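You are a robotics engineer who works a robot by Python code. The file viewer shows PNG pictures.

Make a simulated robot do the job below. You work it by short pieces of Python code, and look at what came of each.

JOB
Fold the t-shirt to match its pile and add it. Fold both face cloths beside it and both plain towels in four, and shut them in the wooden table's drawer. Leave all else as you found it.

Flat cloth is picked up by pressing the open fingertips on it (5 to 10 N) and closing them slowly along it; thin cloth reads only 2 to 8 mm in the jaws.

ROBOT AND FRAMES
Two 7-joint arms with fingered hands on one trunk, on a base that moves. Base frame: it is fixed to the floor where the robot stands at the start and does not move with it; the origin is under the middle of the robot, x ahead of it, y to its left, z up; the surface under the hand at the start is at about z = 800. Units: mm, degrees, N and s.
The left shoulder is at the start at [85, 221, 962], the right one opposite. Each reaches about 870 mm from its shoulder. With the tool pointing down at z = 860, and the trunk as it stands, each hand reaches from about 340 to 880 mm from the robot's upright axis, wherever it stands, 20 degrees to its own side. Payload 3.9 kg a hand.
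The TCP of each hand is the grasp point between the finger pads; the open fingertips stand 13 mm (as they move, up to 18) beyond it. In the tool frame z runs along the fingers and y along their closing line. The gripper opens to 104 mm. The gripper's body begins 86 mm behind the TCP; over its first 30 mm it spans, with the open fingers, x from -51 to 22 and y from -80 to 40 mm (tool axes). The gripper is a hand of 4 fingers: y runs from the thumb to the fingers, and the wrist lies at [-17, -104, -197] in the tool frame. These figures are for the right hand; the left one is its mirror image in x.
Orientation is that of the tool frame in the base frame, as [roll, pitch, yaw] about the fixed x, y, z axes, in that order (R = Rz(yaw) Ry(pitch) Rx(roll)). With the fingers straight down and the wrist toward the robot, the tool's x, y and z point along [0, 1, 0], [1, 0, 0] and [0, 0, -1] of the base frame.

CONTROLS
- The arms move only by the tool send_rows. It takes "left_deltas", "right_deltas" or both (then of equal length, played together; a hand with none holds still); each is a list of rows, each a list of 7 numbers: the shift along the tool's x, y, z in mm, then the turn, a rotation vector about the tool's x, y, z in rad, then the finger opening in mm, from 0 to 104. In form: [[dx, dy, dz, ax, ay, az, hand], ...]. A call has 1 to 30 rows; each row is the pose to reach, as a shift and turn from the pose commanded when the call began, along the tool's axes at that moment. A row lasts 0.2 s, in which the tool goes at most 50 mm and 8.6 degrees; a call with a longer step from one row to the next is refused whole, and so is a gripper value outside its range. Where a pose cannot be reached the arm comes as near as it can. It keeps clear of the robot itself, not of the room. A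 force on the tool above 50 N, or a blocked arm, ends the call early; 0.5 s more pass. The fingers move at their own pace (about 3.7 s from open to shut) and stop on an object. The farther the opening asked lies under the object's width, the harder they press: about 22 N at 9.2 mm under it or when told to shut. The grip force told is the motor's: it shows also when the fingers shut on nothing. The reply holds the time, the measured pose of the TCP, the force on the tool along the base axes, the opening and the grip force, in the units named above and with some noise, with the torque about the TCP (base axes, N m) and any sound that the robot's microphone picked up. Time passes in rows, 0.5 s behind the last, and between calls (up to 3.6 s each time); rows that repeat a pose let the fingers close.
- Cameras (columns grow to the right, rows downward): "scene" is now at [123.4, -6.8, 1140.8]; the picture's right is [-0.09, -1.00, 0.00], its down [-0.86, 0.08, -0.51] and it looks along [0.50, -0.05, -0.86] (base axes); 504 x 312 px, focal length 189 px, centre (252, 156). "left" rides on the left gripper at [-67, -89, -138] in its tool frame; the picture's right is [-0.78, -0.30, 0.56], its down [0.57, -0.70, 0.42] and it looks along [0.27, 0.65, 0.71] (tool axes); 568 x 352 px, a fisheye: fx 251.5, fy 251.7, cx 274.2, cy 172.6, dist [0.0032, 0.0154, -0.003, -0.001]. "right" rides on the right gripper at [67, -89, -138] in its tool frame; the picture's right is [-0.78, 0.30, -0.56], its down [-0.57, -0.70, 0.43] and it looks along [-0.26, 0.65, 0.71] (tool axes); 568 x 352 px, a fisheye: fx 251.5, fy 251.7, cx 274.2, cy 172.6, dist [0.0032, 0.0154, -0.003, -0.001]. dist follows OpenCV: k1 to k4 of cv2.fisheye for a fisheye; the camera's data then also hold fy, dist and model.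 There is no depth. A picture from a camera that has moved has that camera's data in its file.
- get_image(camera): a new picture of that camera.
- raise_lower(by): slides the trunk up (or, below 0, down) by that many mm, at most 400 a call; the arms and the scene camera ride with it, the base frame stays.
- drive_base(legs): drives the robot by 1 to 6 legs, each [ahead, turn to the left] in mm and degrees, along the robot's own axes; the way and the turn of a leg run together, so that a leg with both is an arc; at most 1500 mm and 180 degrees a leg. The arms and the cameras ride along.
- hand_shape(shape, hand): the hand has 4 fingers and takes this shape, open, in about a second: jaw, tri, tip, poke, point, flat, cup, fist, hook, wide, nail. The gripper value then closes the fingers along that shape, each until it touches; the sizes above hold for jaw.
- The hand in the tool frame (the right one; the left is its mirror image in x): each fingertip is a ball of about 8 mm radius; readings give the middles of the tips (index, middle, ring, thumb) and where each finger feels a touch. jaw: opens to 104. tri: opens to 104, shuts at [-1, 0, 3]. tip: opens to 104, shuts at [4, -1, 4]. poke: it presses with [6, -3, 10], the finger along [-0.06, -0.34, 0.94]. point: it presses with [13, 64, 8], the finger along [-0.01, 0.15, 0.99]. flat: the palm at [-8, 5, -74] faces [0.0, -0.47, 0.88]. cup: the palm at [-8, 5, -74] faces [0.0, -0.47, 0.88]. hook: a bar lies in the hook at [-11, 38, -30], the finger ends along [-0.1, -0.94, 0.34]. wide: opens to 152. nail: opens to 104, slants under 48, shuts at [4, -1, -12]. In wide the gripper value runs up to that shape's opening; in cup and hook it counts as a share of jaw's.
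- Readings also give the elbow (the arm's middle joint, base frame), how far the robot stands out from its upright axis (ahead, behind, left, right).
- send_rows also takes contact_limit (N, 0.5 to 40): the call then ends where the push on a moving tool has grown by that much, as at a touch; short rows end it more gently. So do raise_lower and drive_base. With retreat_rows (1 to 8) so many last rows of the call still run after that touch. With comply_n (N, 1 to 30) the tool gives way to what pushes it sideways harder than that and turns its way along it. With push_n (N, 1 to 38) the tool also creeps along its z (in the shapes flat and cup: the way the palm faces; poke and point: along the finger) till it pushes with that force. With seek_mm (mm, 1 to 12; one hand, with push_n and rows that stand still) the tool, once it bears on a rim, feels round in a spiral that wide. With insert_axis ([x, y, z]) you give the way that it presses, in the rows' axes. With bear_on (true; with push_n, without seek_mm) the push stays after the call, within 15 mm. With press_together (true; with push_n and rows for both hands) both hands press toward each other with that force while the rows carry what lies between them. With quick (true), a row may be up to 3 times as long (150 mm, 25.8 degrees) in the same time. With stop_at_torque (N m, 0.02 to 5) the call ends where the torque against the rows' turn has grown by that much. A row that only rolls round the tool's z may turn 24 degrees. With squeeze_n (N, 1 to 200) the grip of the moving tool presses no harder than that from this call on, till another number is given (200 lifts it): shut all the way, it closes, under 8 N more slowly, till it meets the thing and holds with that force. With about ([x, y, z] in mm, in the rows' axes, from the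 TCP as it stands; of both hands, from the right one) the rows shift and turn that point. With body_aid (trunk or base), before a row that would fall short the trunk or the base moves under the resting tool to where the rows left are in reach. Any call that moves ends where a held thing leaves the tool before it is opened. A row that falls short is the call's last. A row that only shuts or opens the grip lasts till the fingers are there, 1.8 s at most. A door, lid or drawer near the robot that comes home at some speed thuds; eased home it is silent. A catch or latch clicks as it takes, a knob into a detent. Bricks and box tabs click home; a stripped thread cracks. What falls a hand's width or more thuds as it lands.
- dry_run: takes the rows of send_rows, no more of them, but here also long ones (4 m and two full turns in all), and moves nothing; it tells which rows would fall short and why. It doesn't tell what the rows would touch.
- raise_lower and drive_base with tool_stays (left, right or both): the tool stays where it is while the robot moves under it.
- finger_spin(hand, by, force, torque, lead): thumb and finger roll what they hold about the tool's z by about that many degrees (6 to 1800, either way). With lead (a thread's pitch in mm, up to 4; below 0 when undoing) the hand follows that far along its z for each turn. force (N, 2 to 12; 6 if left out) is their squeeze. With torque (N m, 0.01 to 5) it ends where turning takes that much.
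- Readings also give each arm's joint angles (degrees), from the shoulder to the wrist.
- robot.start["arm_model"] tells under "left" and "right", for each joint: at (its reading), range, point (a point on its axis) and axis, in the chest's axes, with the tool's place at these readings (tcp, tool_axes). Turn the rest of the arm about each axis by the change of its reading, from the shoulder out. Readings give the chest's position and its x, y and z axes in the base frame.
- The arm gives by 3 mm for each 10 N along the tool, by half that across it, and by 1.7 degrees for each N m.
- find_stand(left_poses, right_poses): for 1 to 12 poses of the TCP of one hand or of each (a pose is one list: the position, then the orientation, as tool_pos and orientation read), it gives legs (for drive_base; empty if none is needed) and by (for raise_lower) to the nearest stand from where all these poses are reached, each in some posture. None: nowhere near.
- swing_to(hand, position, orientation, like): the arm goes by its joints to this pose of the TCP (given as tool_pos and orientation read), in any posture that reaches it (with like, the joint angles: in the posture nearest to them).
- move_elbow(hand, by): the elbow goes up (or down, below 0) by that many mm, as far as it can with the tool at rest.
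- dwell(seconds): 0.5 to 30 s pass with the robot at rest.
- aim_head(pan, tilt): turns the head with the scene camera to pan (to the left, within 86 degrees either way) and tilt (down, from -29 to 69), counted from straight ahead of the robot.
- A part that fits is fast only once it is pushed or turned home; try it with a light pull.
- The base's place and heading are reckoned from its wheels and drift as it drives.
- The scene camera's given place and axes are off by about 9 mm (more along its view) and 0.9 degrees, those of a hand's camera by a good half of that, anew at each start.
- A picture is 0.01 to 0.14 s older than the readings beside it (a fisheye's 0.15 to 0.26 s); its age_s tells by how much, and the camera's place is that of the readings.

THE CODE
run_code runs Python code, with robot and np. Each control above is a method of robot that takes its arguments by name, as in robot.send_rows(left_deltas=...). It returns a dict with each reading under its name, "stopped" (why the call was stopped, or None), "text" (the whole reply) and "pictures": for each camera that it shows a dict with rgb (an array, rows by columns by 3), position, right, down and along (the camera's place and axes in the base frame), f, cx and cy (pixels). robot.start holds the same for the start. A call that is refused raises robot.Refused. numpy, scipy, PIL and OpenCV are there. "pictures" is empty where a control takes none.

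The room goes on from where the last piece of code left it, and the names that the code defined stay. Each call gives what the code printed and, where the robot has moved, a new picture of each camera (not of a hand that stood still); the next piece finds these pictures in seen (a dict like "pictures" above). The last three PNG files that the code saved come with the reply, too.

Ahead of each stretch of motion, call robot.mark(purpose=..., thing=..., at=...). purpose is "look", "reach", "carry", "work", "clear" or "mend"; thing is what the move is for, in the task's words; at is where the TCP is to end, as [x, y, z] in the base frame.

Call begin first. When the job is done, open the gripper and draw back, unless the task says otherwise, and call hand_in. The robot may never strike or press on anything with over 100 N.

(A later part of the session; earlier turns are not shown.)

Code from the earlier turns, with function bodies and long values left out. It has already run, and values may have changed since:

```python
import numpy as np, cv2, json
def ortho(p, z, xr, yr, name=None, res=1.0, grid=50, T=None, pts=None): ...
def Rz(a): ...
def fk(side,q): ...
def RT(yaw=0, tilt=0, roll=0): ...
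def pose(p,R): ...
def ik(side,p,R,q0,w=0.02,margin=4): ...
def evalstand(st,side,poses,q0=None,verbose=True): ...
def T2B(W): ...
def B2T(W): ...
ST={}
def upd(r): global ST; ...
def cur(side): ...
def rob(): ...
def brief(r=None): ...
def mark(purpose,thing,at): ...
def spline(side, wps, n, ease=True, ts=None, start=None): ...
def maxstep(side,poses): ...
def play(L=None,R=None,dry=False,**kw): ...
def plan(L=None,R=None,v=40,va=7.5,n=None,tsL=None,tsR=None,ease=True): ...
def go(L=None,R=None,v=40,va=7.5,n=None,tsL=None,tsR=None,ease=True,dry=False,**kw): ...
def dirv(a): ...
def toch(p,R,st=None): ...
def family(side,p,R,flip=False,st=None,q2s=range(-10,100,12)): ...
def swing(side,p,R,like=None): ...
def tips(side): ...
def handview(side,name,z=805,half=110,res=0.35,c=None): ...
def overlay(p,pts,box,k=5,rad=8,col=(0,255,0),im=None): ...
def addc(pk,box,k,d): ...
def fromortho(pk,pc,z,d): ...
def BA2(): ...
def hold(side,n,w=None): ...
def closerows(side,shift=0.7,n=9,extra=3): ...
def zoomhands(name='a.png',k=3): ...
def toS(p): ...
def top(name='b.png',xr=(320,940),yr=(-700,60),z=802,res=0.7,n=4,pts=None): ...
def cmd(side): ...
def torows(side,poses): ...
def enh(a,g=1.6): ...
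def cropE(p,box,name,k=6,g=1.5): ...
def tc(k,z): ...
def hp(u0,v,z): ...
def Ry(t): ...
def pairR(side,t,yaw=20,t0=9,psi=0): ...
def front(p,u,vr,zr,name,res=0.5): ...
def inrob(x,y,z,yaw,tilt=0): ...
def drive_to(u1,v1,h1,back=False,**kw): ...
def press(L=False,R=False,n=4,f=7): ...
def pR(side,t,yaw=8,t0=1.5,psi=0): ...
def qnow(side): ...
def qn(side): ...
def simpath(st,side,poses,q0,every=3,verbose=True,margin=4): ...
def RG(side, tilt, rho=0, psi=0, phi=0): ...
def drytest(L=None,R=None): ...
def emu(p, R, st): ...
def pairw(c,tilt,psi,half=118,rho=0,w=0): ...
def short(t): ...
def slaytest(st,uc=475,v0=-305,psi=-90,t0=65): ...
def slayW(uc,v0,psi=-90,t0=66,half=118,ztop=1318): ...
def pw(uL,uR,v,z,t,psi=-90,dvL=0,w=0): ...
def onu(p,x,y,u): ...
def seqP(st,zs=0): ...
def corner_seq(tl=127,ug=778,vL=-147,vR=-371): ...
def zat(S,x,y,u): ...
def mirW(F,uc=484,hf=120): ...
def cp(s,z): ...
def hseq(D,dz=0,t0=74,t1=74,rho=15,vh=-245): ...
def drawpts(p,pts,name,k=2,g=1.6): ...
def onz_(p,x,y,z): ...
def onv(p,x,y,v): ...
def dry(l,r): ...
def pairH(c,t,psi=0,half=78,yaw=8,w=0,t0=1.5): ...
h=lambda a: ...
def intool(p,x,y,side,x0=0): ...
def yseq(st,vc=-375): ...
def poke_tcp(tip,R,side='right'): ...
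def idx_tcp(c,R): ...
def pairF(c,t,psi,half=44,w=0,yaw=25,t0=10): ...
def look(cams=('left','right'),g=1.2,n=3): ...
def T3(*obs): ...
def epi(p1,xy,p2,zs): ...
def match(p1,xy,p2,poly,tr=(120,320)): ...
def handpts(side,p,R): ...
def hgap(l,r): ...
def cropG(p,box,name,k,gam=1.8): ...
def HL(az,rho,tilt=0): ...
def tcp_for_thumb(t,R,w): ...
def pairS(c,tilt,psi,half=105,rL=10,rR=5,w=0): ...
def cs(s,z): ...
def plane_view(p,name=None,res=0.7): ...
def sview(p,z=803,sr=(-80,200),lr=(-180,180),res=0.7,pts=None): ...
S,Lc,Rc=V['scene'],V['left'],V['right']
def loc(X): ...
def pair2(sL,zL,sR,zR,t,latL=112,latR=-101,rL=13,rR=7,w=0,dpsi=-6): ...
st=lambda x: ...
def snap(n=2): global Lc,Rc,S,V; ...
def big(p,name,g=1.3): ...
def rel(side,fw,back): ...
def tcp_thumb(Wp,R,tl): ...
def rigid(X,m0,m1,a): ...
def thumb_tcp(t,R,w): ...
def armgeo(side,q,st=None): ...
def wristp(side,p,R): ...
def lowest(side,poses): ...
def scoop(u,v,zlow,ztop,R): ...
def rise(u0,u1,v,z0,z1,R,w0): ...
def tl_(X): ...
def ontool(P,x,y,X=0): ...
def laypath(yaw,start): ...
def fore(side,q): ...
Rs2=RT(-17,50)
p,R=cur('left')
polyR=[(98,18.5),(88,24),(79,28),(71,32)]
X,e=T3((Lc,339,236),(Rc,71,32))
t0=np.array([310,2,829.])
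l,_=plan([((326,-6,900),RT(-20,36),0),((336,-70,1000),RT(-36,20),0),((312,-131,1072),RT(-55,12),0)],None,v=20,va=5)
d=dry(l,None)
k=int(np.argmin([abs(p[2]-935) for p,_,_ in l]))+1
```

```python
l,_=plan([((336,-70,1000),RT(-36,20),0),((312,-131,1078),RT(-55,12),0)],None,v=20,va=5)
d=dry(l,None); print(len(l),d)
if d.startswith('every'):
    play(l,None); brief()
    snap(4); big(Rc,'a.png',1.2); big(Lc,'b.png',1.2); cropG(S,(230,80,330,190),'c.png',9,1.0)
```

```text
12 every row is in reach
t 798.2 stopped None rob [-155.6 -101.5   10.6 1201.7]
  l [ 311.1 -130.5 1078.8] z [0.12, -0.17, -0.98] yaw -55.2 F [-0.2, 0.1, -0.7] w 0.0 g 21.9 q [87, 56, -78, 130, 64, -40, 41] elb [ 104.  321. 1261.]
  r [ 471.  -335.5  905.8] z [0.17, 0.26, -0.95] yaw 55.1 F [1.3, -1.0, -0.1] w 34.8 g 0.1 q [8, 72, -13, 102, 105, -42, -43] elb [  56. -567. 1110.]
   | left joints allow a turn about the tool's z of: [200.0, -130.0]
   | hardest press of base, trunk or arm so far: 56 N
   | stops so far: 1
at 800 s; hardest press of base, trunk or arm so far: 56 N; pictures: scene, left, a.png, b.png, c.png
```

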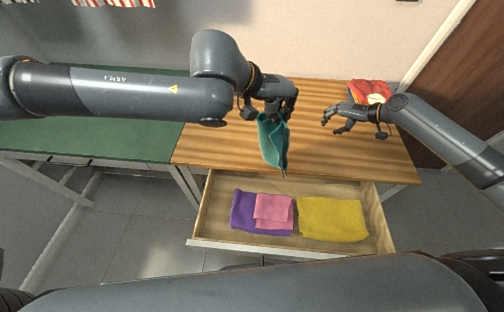

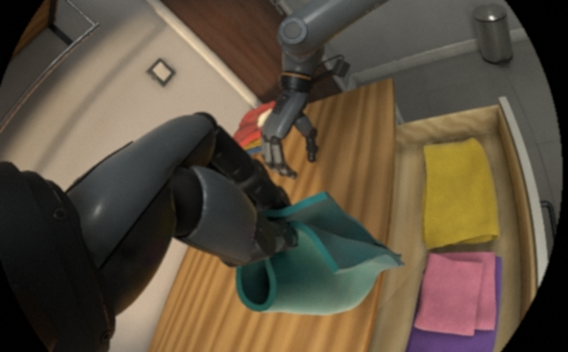

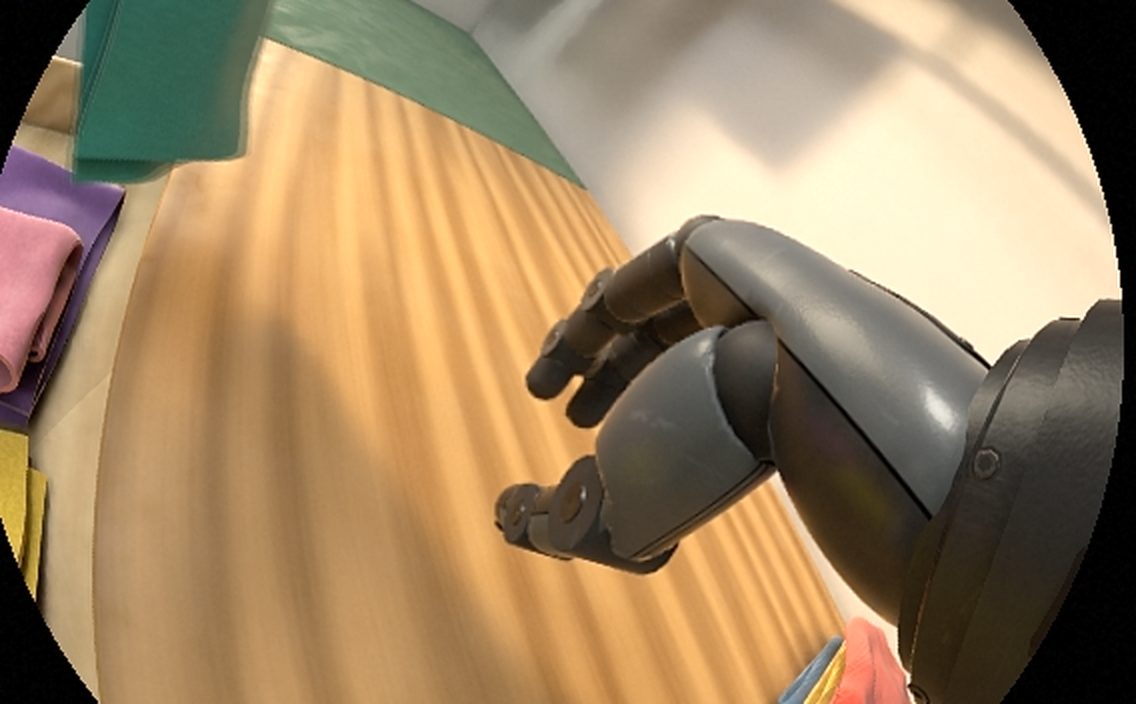

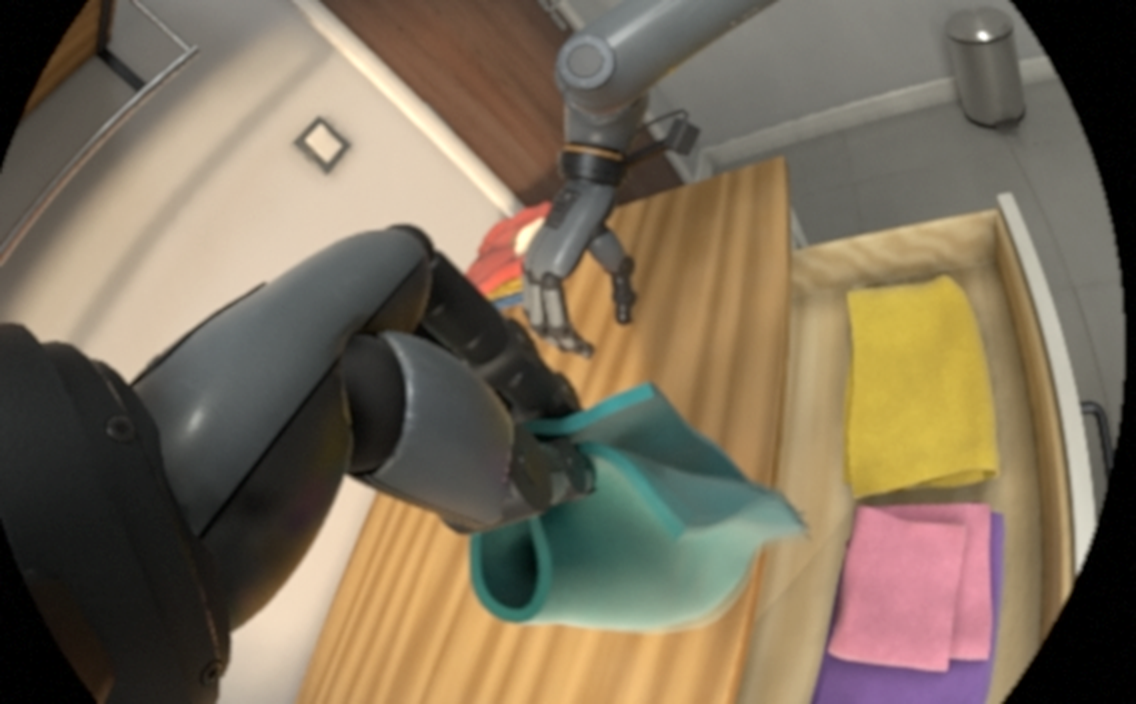

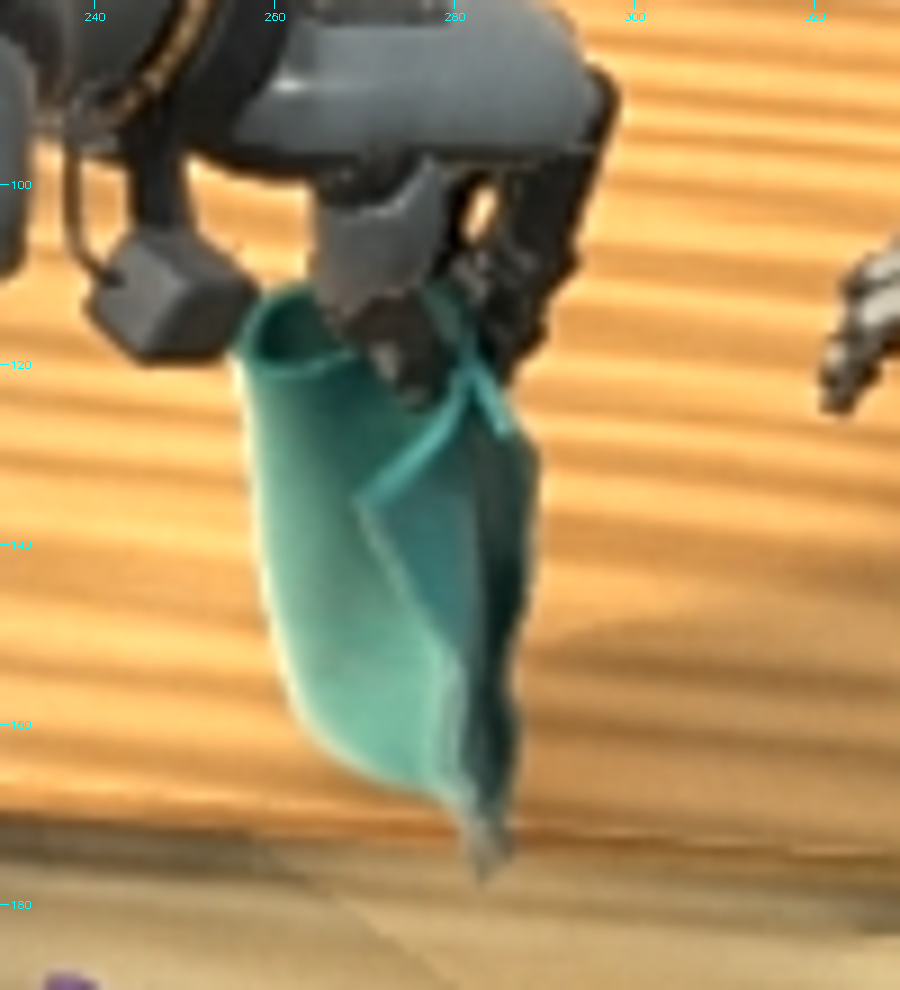

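```python
snap(8)
for xy in [(360,84),(400,72),(450,52),(505,63)]: print(xy,onz_(Lc,*xy,0).round())
print('low tube',T3((Rc,121,77),(S,268,164)))
print('low corners',T3((Rc,38,79),(S,286,174),(Lc,400,262)),T3((Rc,38,90),(S,283,177),(Lc,402,266)))
st=(-155.6,-101.5,-24.4,1201.7)
P0=(np.array([207,-392,1078.]),RT(-90,12),0)
a=spline('left',[((207,-392,960),RT(-90,12),0),((207,-272,832),RT(-90,14),0),((207,-335,772),RT(-90,-12),0),((207,-365,753),RT(-90,-46),0),((207,-405,768),RT(-90,-38),0),((207,-420,830),RT(-90,-12),0)],30,False,start=P0)
print(simpath(st,'left',a,ST['left_joint angles'],every=4))
print(dry([emu(p,R,st)+(w,) for p,R,w in a],None))
cropG(Rc,(20,0,150,110),'a.png',7,0.7)
```

```text
(360, 84) [  909. -1985.     0.]
(400, 72) [  520. -1981.     0.]
(450, 52) [   47. -2073.     0.]
(505, 63) [ -332. -1748.     0.]
low tube (array([ 356., -115.,  833.]), [22.6, 22.6])
low corners (array([ 285., -176.,  852.]), [3.7, 4.4, 3.4]) (array([ 284., -171.,  836.]), [4.7, 3.6, 1.2])
l 3 [ 207. -392.  974.] err 0.0 0.0 q [ 73.  50. -84. 126.  43. -38.  46.] elb [ 304.   90. 1186.] wr [ 224. -249. 1144.]
l 7 [ 207. -333.  891.] err 0.0 0.0 q [ 57.  56. -87. 128.  25. -31.  45.] elb [ 281.  150. 1132.] wr [ 224. -187. 1059.]
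l 11 [ 207. -273.  825.] err 0.0 0.0 q [ 46.  61. -89. 127.  15. -25.  43.] elb [ 253.  197. 1110.] wr [ 224. -132.  997.]
l 15 [ 207. -330.  775.] err 0.0 0.0 q [ 64.  39. -97. 111.  43. -43.  37.] elb [ 290.   62. 1116.] wr [ 224. -257.  986.]
l 19 [ 207. -349.  758.] err 0.0 0.0 q [ 72.  21. -97.  93.  68. -59.  27.] elb [ 275.  -36. 1124.] wr [ 224. -354.  981.]
l 23 [ 207. -383.  758.] err 0.0 0.0 q [ 75.   3. -94.  67.  80. -72.  16.] elb [ 224. -115. 1115.] wr [ 224. -438.  973.]
l 27 [ 207. -418.  803.] err 0.0 0.0 q [ 74.  16. -91.  87.  68. -58.  26.] elb [ 266.  -62. 1131.] wr [ 224. -395. 1024.]
l 29 [ 207. -420.  830.] err 0.0 0.0 q [ 72.  25. -89.  98.  59. -52.  31.] elb [ 282.  -23. 1131.] wr [ 224. -359. 1044.]
(np.float64(0.031156031948560942), np.float64(9.350487082727668), array([ 71.8,  24.5, -88.6,  98.2,  58.9, -52.1,  30.7]))
every row is in reach
at 801 s; hardest press of base, trunk or arm so far: 56 N; pictures: scene, a.png
```

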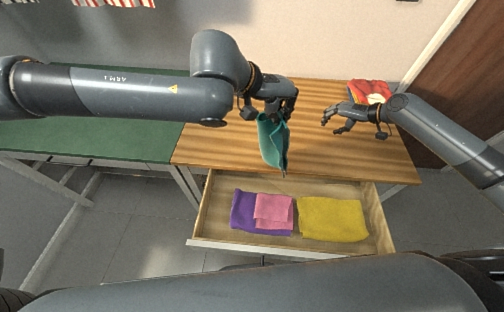

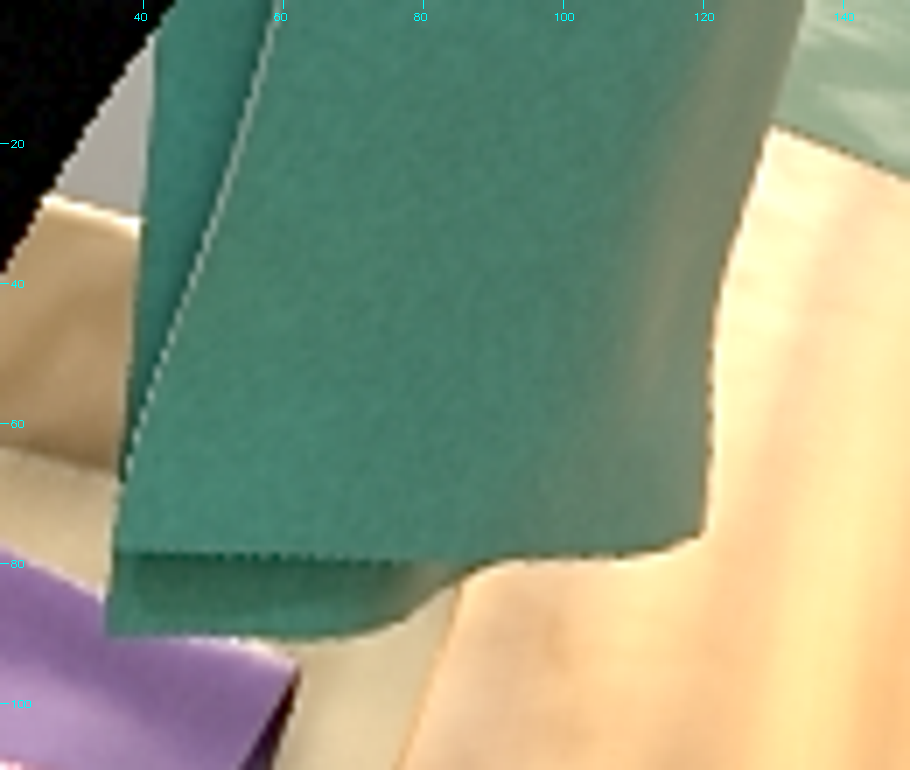

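```python
mark('carry','face cloths',(210,-393,1078))
upd(robot.drive_base(legs=[[0,-35]])); brief()
snap(6); big(Rc,'a.png',1.2); big(Lc,'b.png',1.2); big(S,'c.png',1.1)
```

```text
t 803.6 stopped None rob [-158.1 -103.6  -24.4 1201.9]
  l [ 210.2 -395.7 1078.7] z [0.0, -0.21, -0.98] yaw -90.2 F [-0.4, -0.3, -0.6] w 0.0 g 21.8 q [87, 56, -78, 130, 64, -40, 41] elb [ 301.   93. 1261.]
  r [ 223.5 -654.7  905. ] z [0.29, 0.11, -0.95] yaw 20.1 F [0.3, -1.9, -0.2] w 34.8 g 0.1 q [8, 72, -14, 102, 105, -42, -42] elb [-248. -605. 1111.]
   | hardest press of base, trunk or arm so far: 56 N
   | stops so far: 1
at 806 s; hardest press of base, trunk or arm so far: 56 N; pictures: scene, right, left, a.png, b.png, c.png
```

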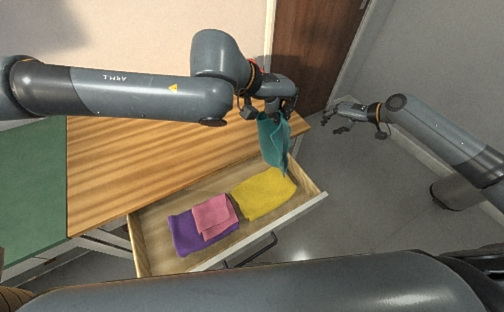

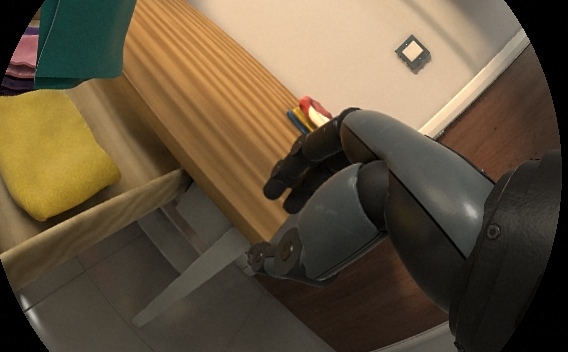

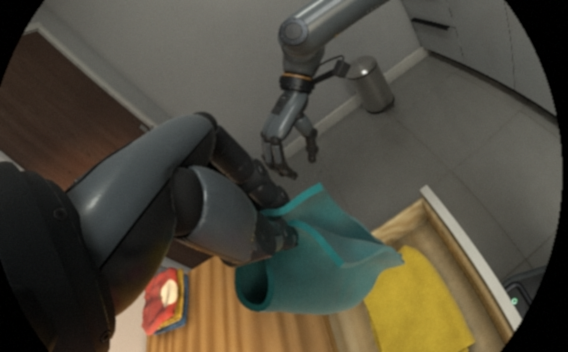

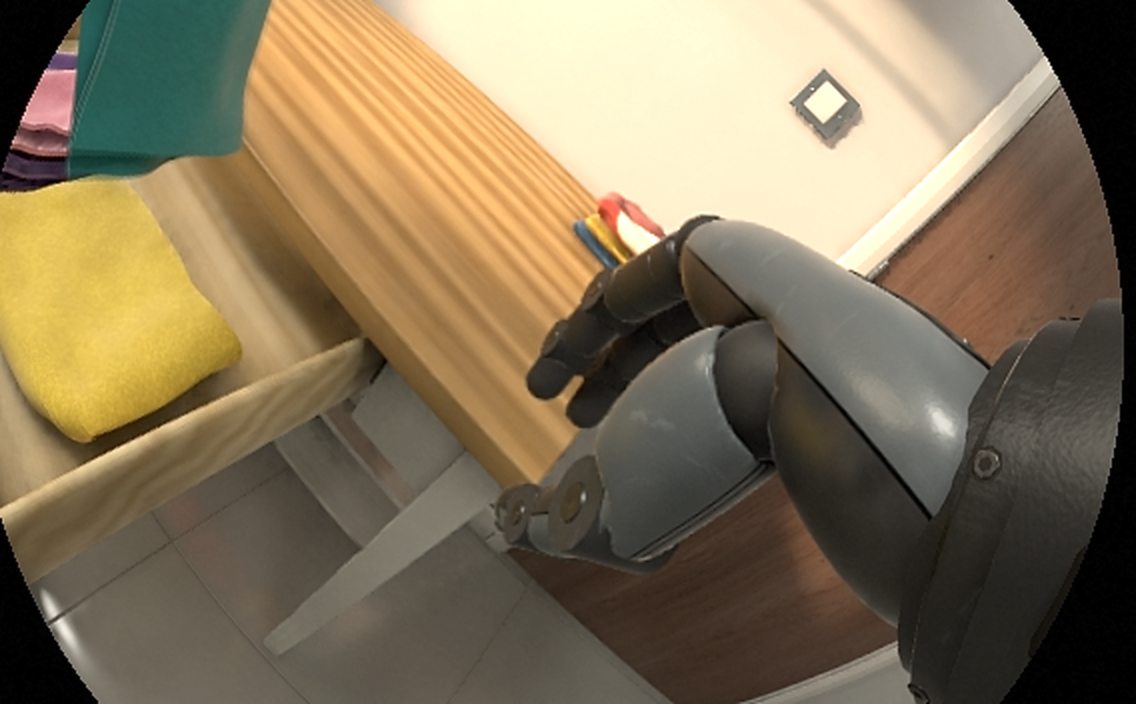

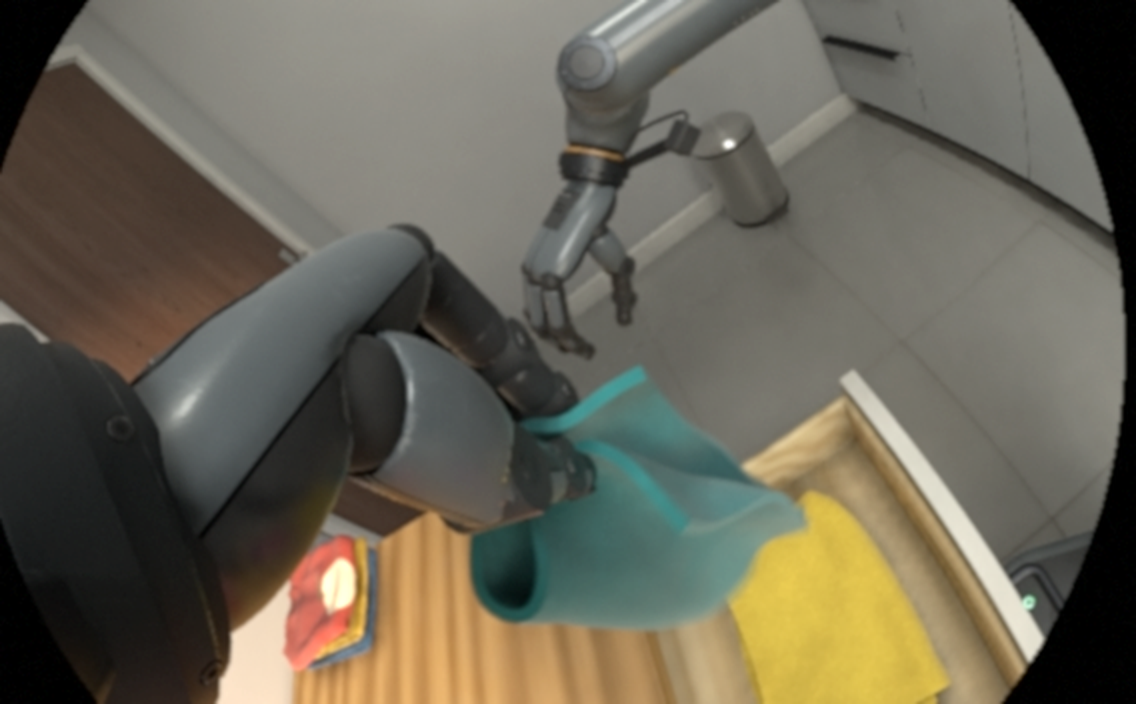

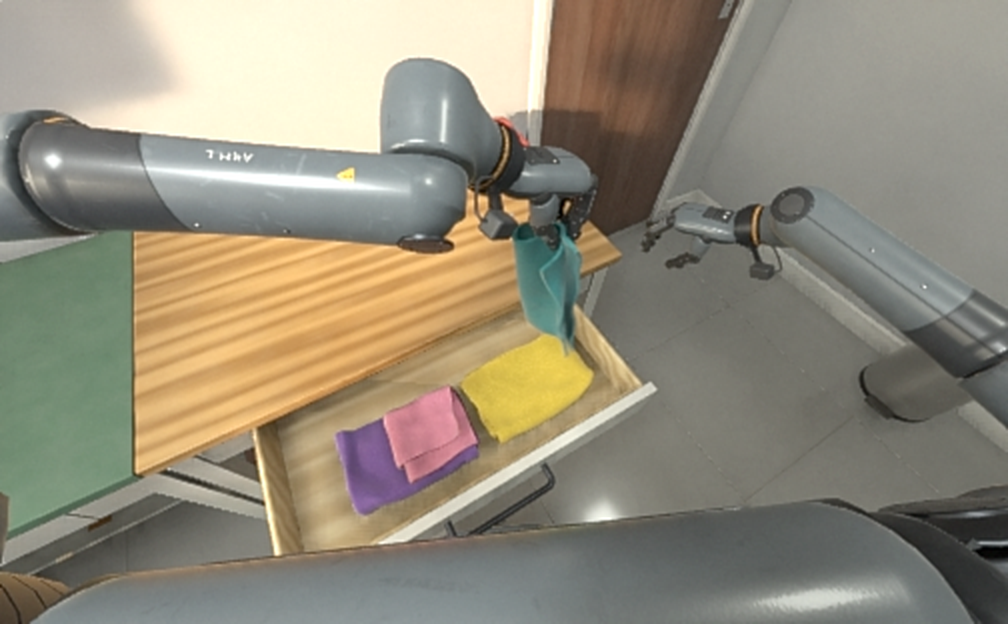

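```python
snap(8)
print('edge',onz_(S,67.5,238,800).round(),onz_(S,310.5,128.5,800).round())
print('yellow',[onz_(S,*xy,708).round() for xy in [(230.5,192),(249.5,221),(296.5,188),(273,167)]])
print('yellow far right',T3((S,273,167.5),(Rc,120,176)))
ortho(S,712,(40,340),(-540,-140),'a.png',T=T2B,res=0.45)
print('low corners',T3((Rc,35,76),(S,286,174)),T3((Rc,35,87),(S,283.5,177)))
```

```text
edge [325. 249. 800.] [ 311. -672.  800.]
yellow [array([ 257., -248.,  708.]), array([ 121., -257.,  708.]), array([ 141., -487.,  708.]), array([ 271., -459.,  708.])]
yellow far right (array([ 282., -466.,  697.]), [7.7, 7.7])
low corners (array([ 160., -419.,  855.]), [1.6, 1.6]) (array([ 162., -413.,  838.]), [2.7, 2.7])
at 807 s; hardest press of base, trunk or arm so far: 56 N; pictures: a.png
```

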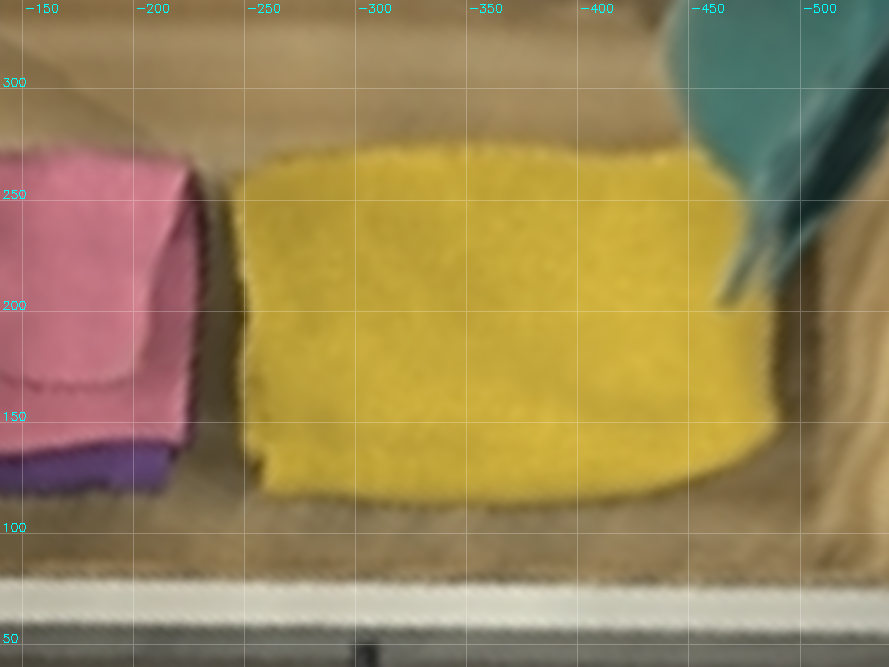

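```python
l,_=plan([((203,-398,976),RT(-98,12),0)],None,v=16,va=5)
d=dry(l,None); print(len(l),d)
if d.startswith('every'):
    mark('carry','face cloths',l[-1][0]); play(l,None); brief()
    snap(8); cropG(Rc,(0,0,160,200),'a.png',5,0.8); big(Lc,'b.png',1.2); cropG(S,(220,120,320,225),'c.png',9,1.0)
```

```text
9 every row is in reach
t 808.8 stopped None rob [-158.1 -103.6  -24.4 1201.8]
  l [ 203.  -397.7  975.8] z [-0.03, -0.21, -0.98] yaw -97.9 F [-0.2, 0.2, -0.6] w 0.0 g 21.5 q [76, 50, -85, 124, 54, -32, 33] elb [ 305.   83. 1201.]
  r [ 223.7 -654.6  905.1] z [0.29, 0.11, -0.95] yaw 20.1 F [0.4, -1.8, 0.0] w 34.8 g 0.0 q [8, 72, -14, 102, 105, -42, -42] elb [-248. -606. 1111.]
   | left joints allow a turn about the tool's z of: [10.0, -140.0]
   | hardest press of base, trunk or arm so far: 56 N
   | stops so far: 1
at 810 s; hardest press of base, trunk or arm so far: 56 N; pictures: scene, left, a.png, b.png, c.png
```

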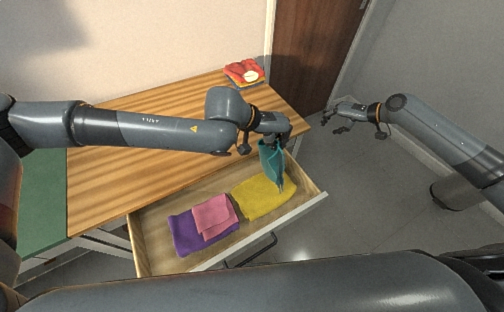

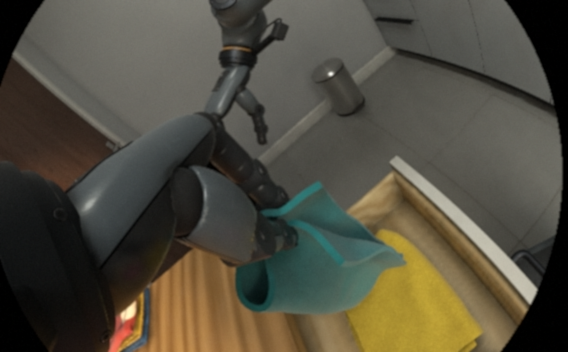

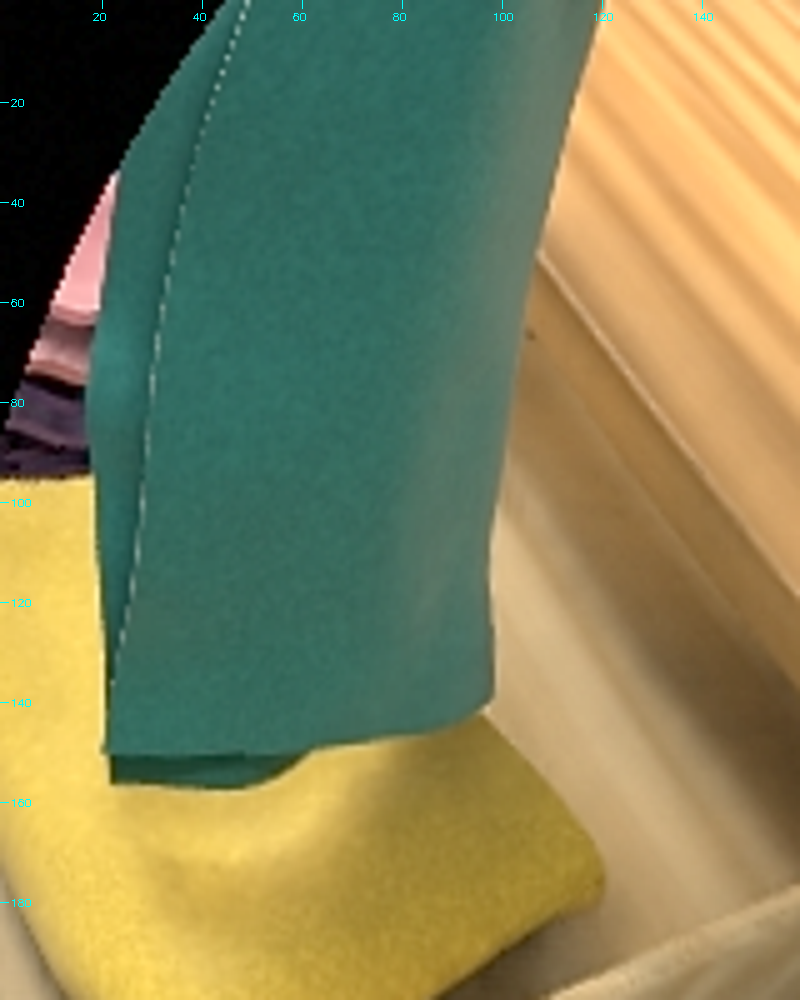

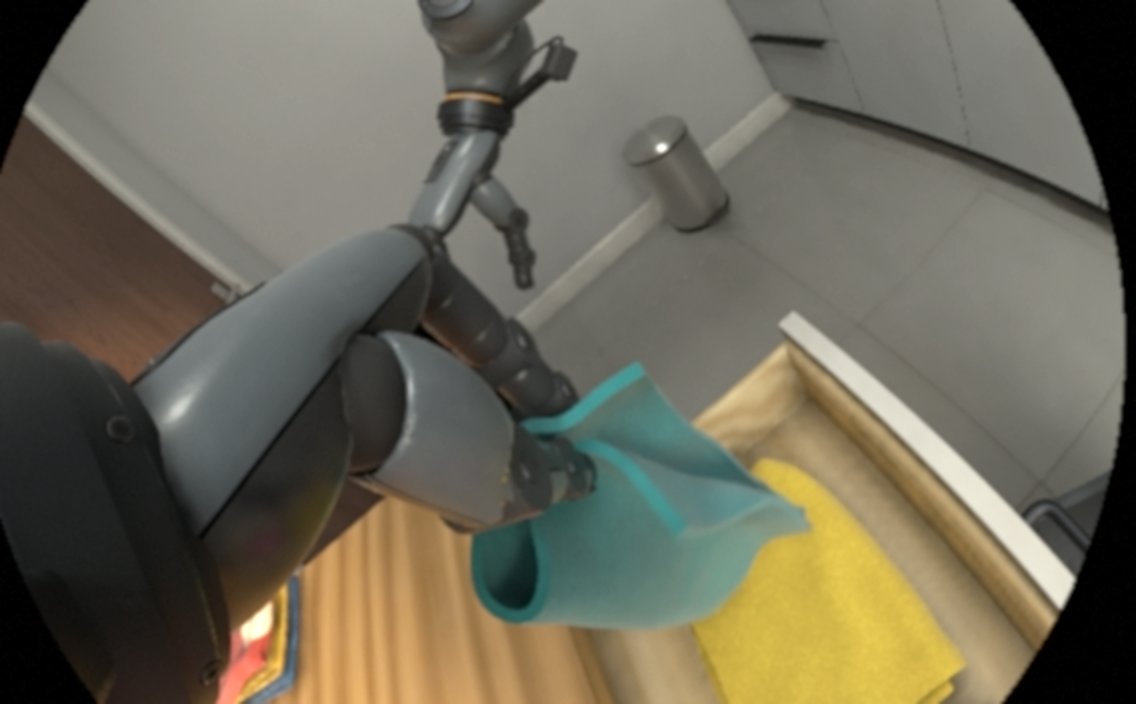

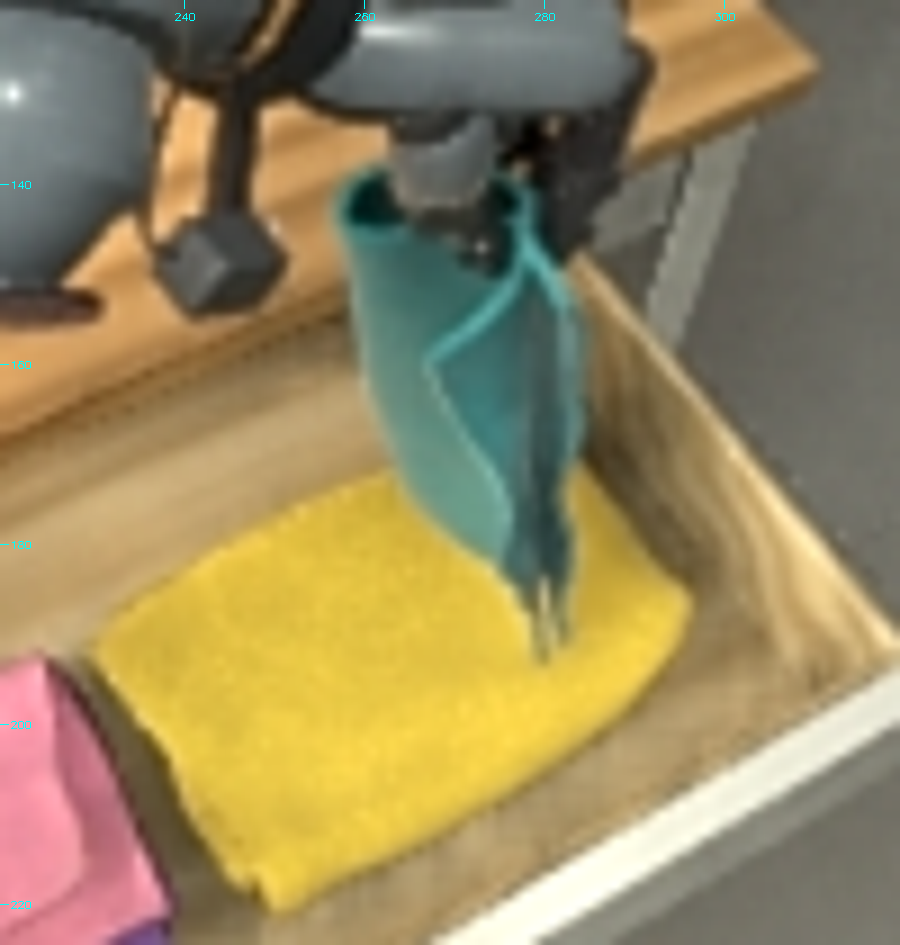

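```python
l,_=plan([((203,-382,948),RT(-97,12),0),((203,-318,878),RT(-93,13),0)],None,v=14,va=5)
d=dry(l,None); print(len(l),d)
if d.startswith('every'):
    mark('work','face cloths',l[-1][0]); play(l,None); brief()
    snap(8); cropG(Rc,(0,0,160,200),'a.png',5,0.8); big(Lc,'b.png',1.2); cropG(S,(215,130,315,230),'c.png',9,1.0)
```

```text
12 every row is in reach
t 813.0 stopped None rob [-158.1 -103.6  -24.4 1201.4]
  l [ 202.4 -317.4  878.7] z [-0.02, -0.22, -0.97] yaw -93.0 F [-0.5, 0.0, -0.2] w 0.0 g 21.8 q [54, 59, -86, 129, 28, -28, 38] elb [ 272.  165. 1129.]
  r [ 223.7 -654.3  905.4] z [0.29, 0.11, -0.95] yaw 20.1 F [0.3, -2.1, -0.2] w 34.8 g 0.2 q [8, 72, -14, 102, 105, -42, -42] elb [-248. -606. 1110.]
   | left joints allow a turn about the tool's z of: [140.0, -110.0]
   | hardest press of base, trunk or arm so far: 56 N
   | stops so far: 1
at 813 s; hardest press of base, trunk or arm so far: 56 N; pictures: scene, left, a.png, b.png, c.png
```

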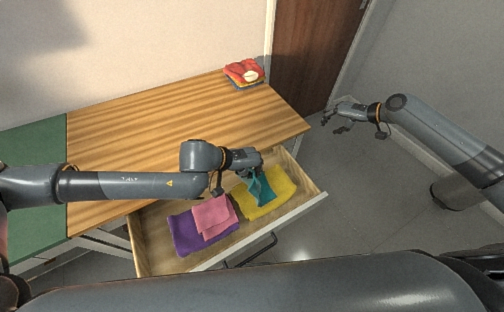

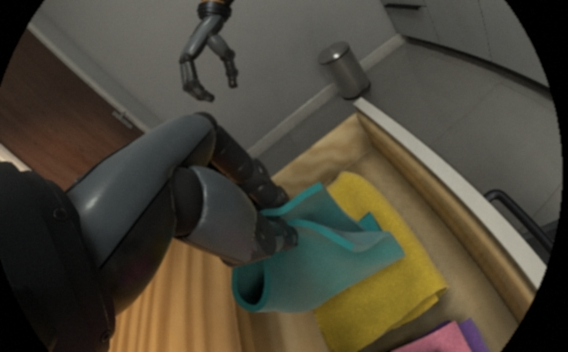

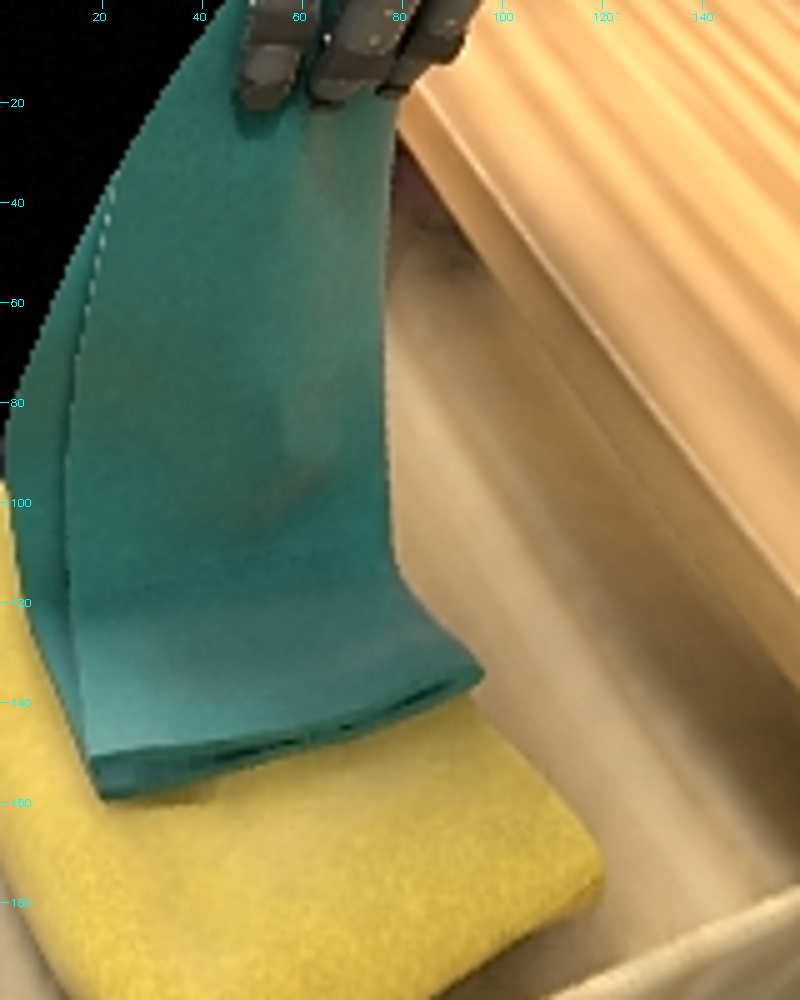

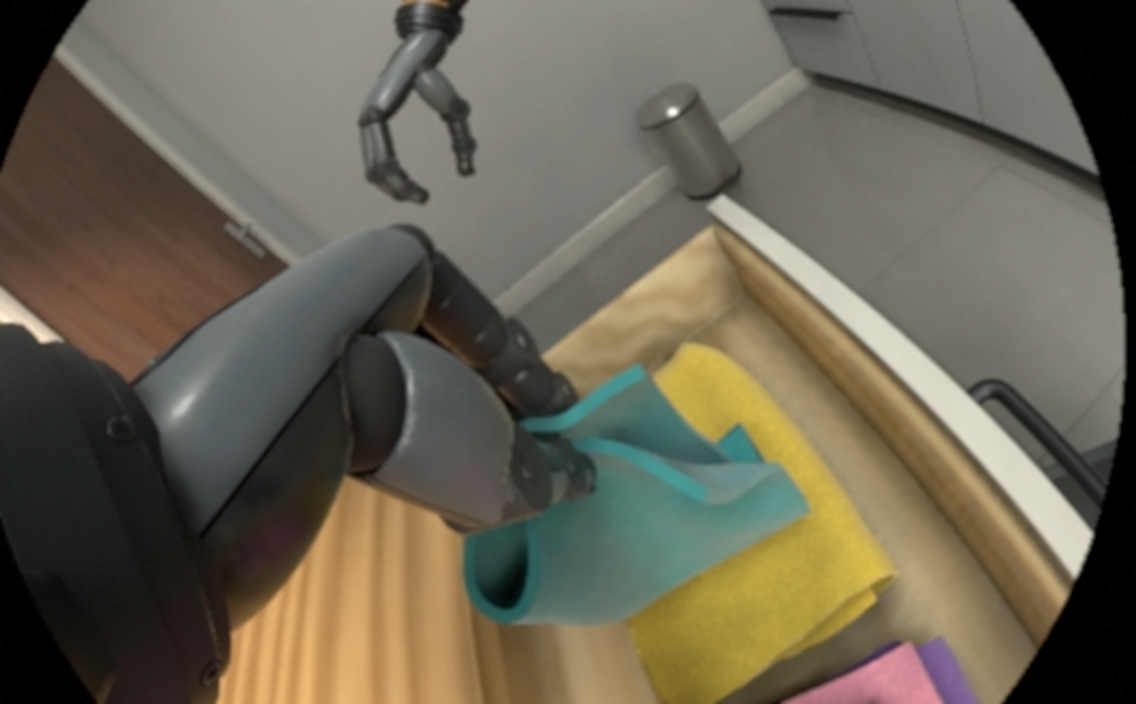

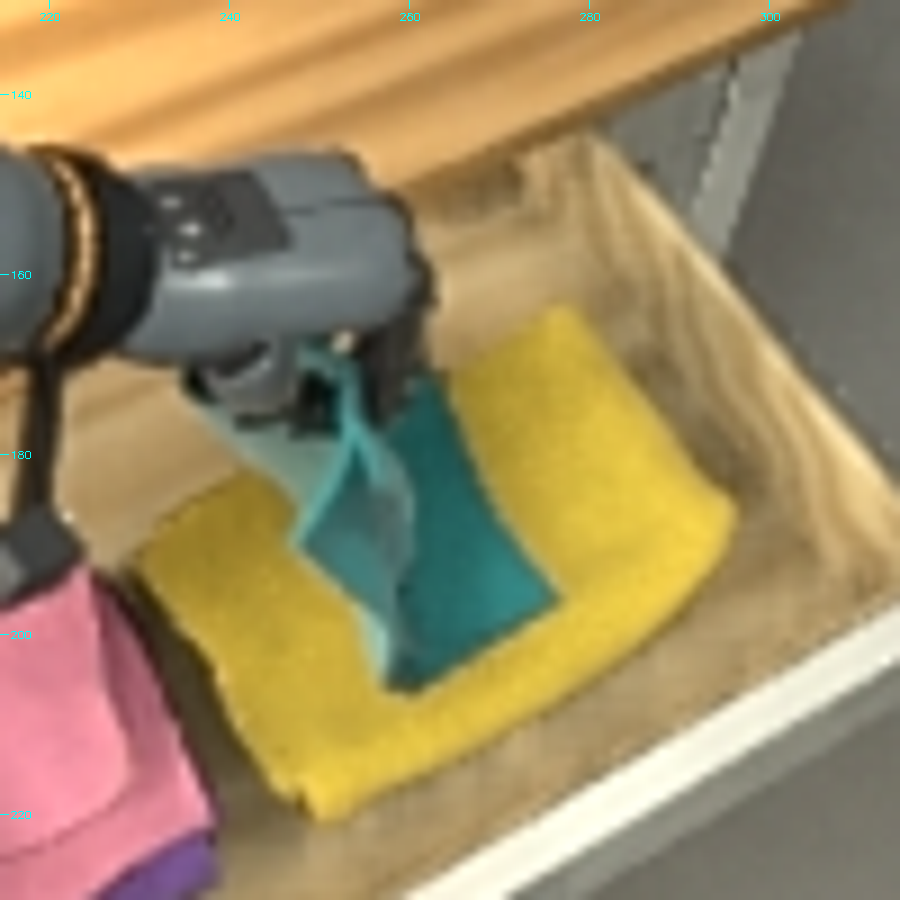

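```python
print('low corner',T3((Rc,20.5,159),(S,277,196.3),(Lc,369,212)))
print('top corner',T3((Rc,17.5,150),(S,276,196)))
print('tube end',T3((Rc,96,135),(S,262.5,171)))
print('side bend',T3((Lc,404,255),(S,259,206.5)))
```

```text
low corner (array([ 150., -395.,  716.]), [4.5, 2.6, 2.1])
top corner (array([ 150., -389.,  728.]), [2.7, 2.7])
tube end (array([ 270., -403.,  729.]), [3.8, 3.8])
side bend (array([ 143., -309.,  730.]), [0.9, 0.9])
at 813 s; hardest press of base, trunk or arm so far: 56 N; pictures: none, as the robot has not moved
```

```python
l1=spline('left',[((202,-275,832),RT(-92,14),0)],6,True)
l2=spline('left',[((201,-335,774),RT(-90,-14),0),((201,-358,755),RT(-88,-44),0)],15,True,start=l1[-1],ts=[.58,1])
l=l1+l2
d=dry(l,None); print(maxstep('left',l),lowest('left',l),d)
if d.startswith('every'):
    mark('work','face cloths',l[-1][0]); play(l,None); brief()
    snap(8); cropG(Rc,(0,0,160,200),'a.png',5,0.8); big(Lc,'b.png',1.2); cropG(S,(215,150,305,230),'c.png',11,1.0)
```

```text
(np.float64(13.410617446212482), np.float64(5.907093006360682)) 862 every row is in reach
t 817.8 stopped None rob [-158.1 -103.6  -24.4 1201.4]
  l [ 201.5 -358.9  754.6] z [-0.02, 0.69, -0.72] yaw -88.1 F [-0.2, 0.3, -0.5] w 0.0 g 22.0 q [74, 8, -95, 74, 79, -73, 21] elb [ 239.  -99. 1115.]
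  r [ 223.5 -655.   905. ] z [0.29, 0.11, -0.95] yaw 20.1 F [0.5, -2.0, -0.3] w 34.8 g 0.1 q [8, 72, -14, 102, 105, -42, -42] elb [-248. -606. 1111.]
   | left joints allow a turn about the tool's z of: [40.0, -70.0]
   | hardest press of base, trunk or arm so far: 56 N
   | stops so far: 1
at 818 s; hardest press of base, trunk or arm so far: 56 N; pictures: scene, left, a.png, b.png, c.png
```

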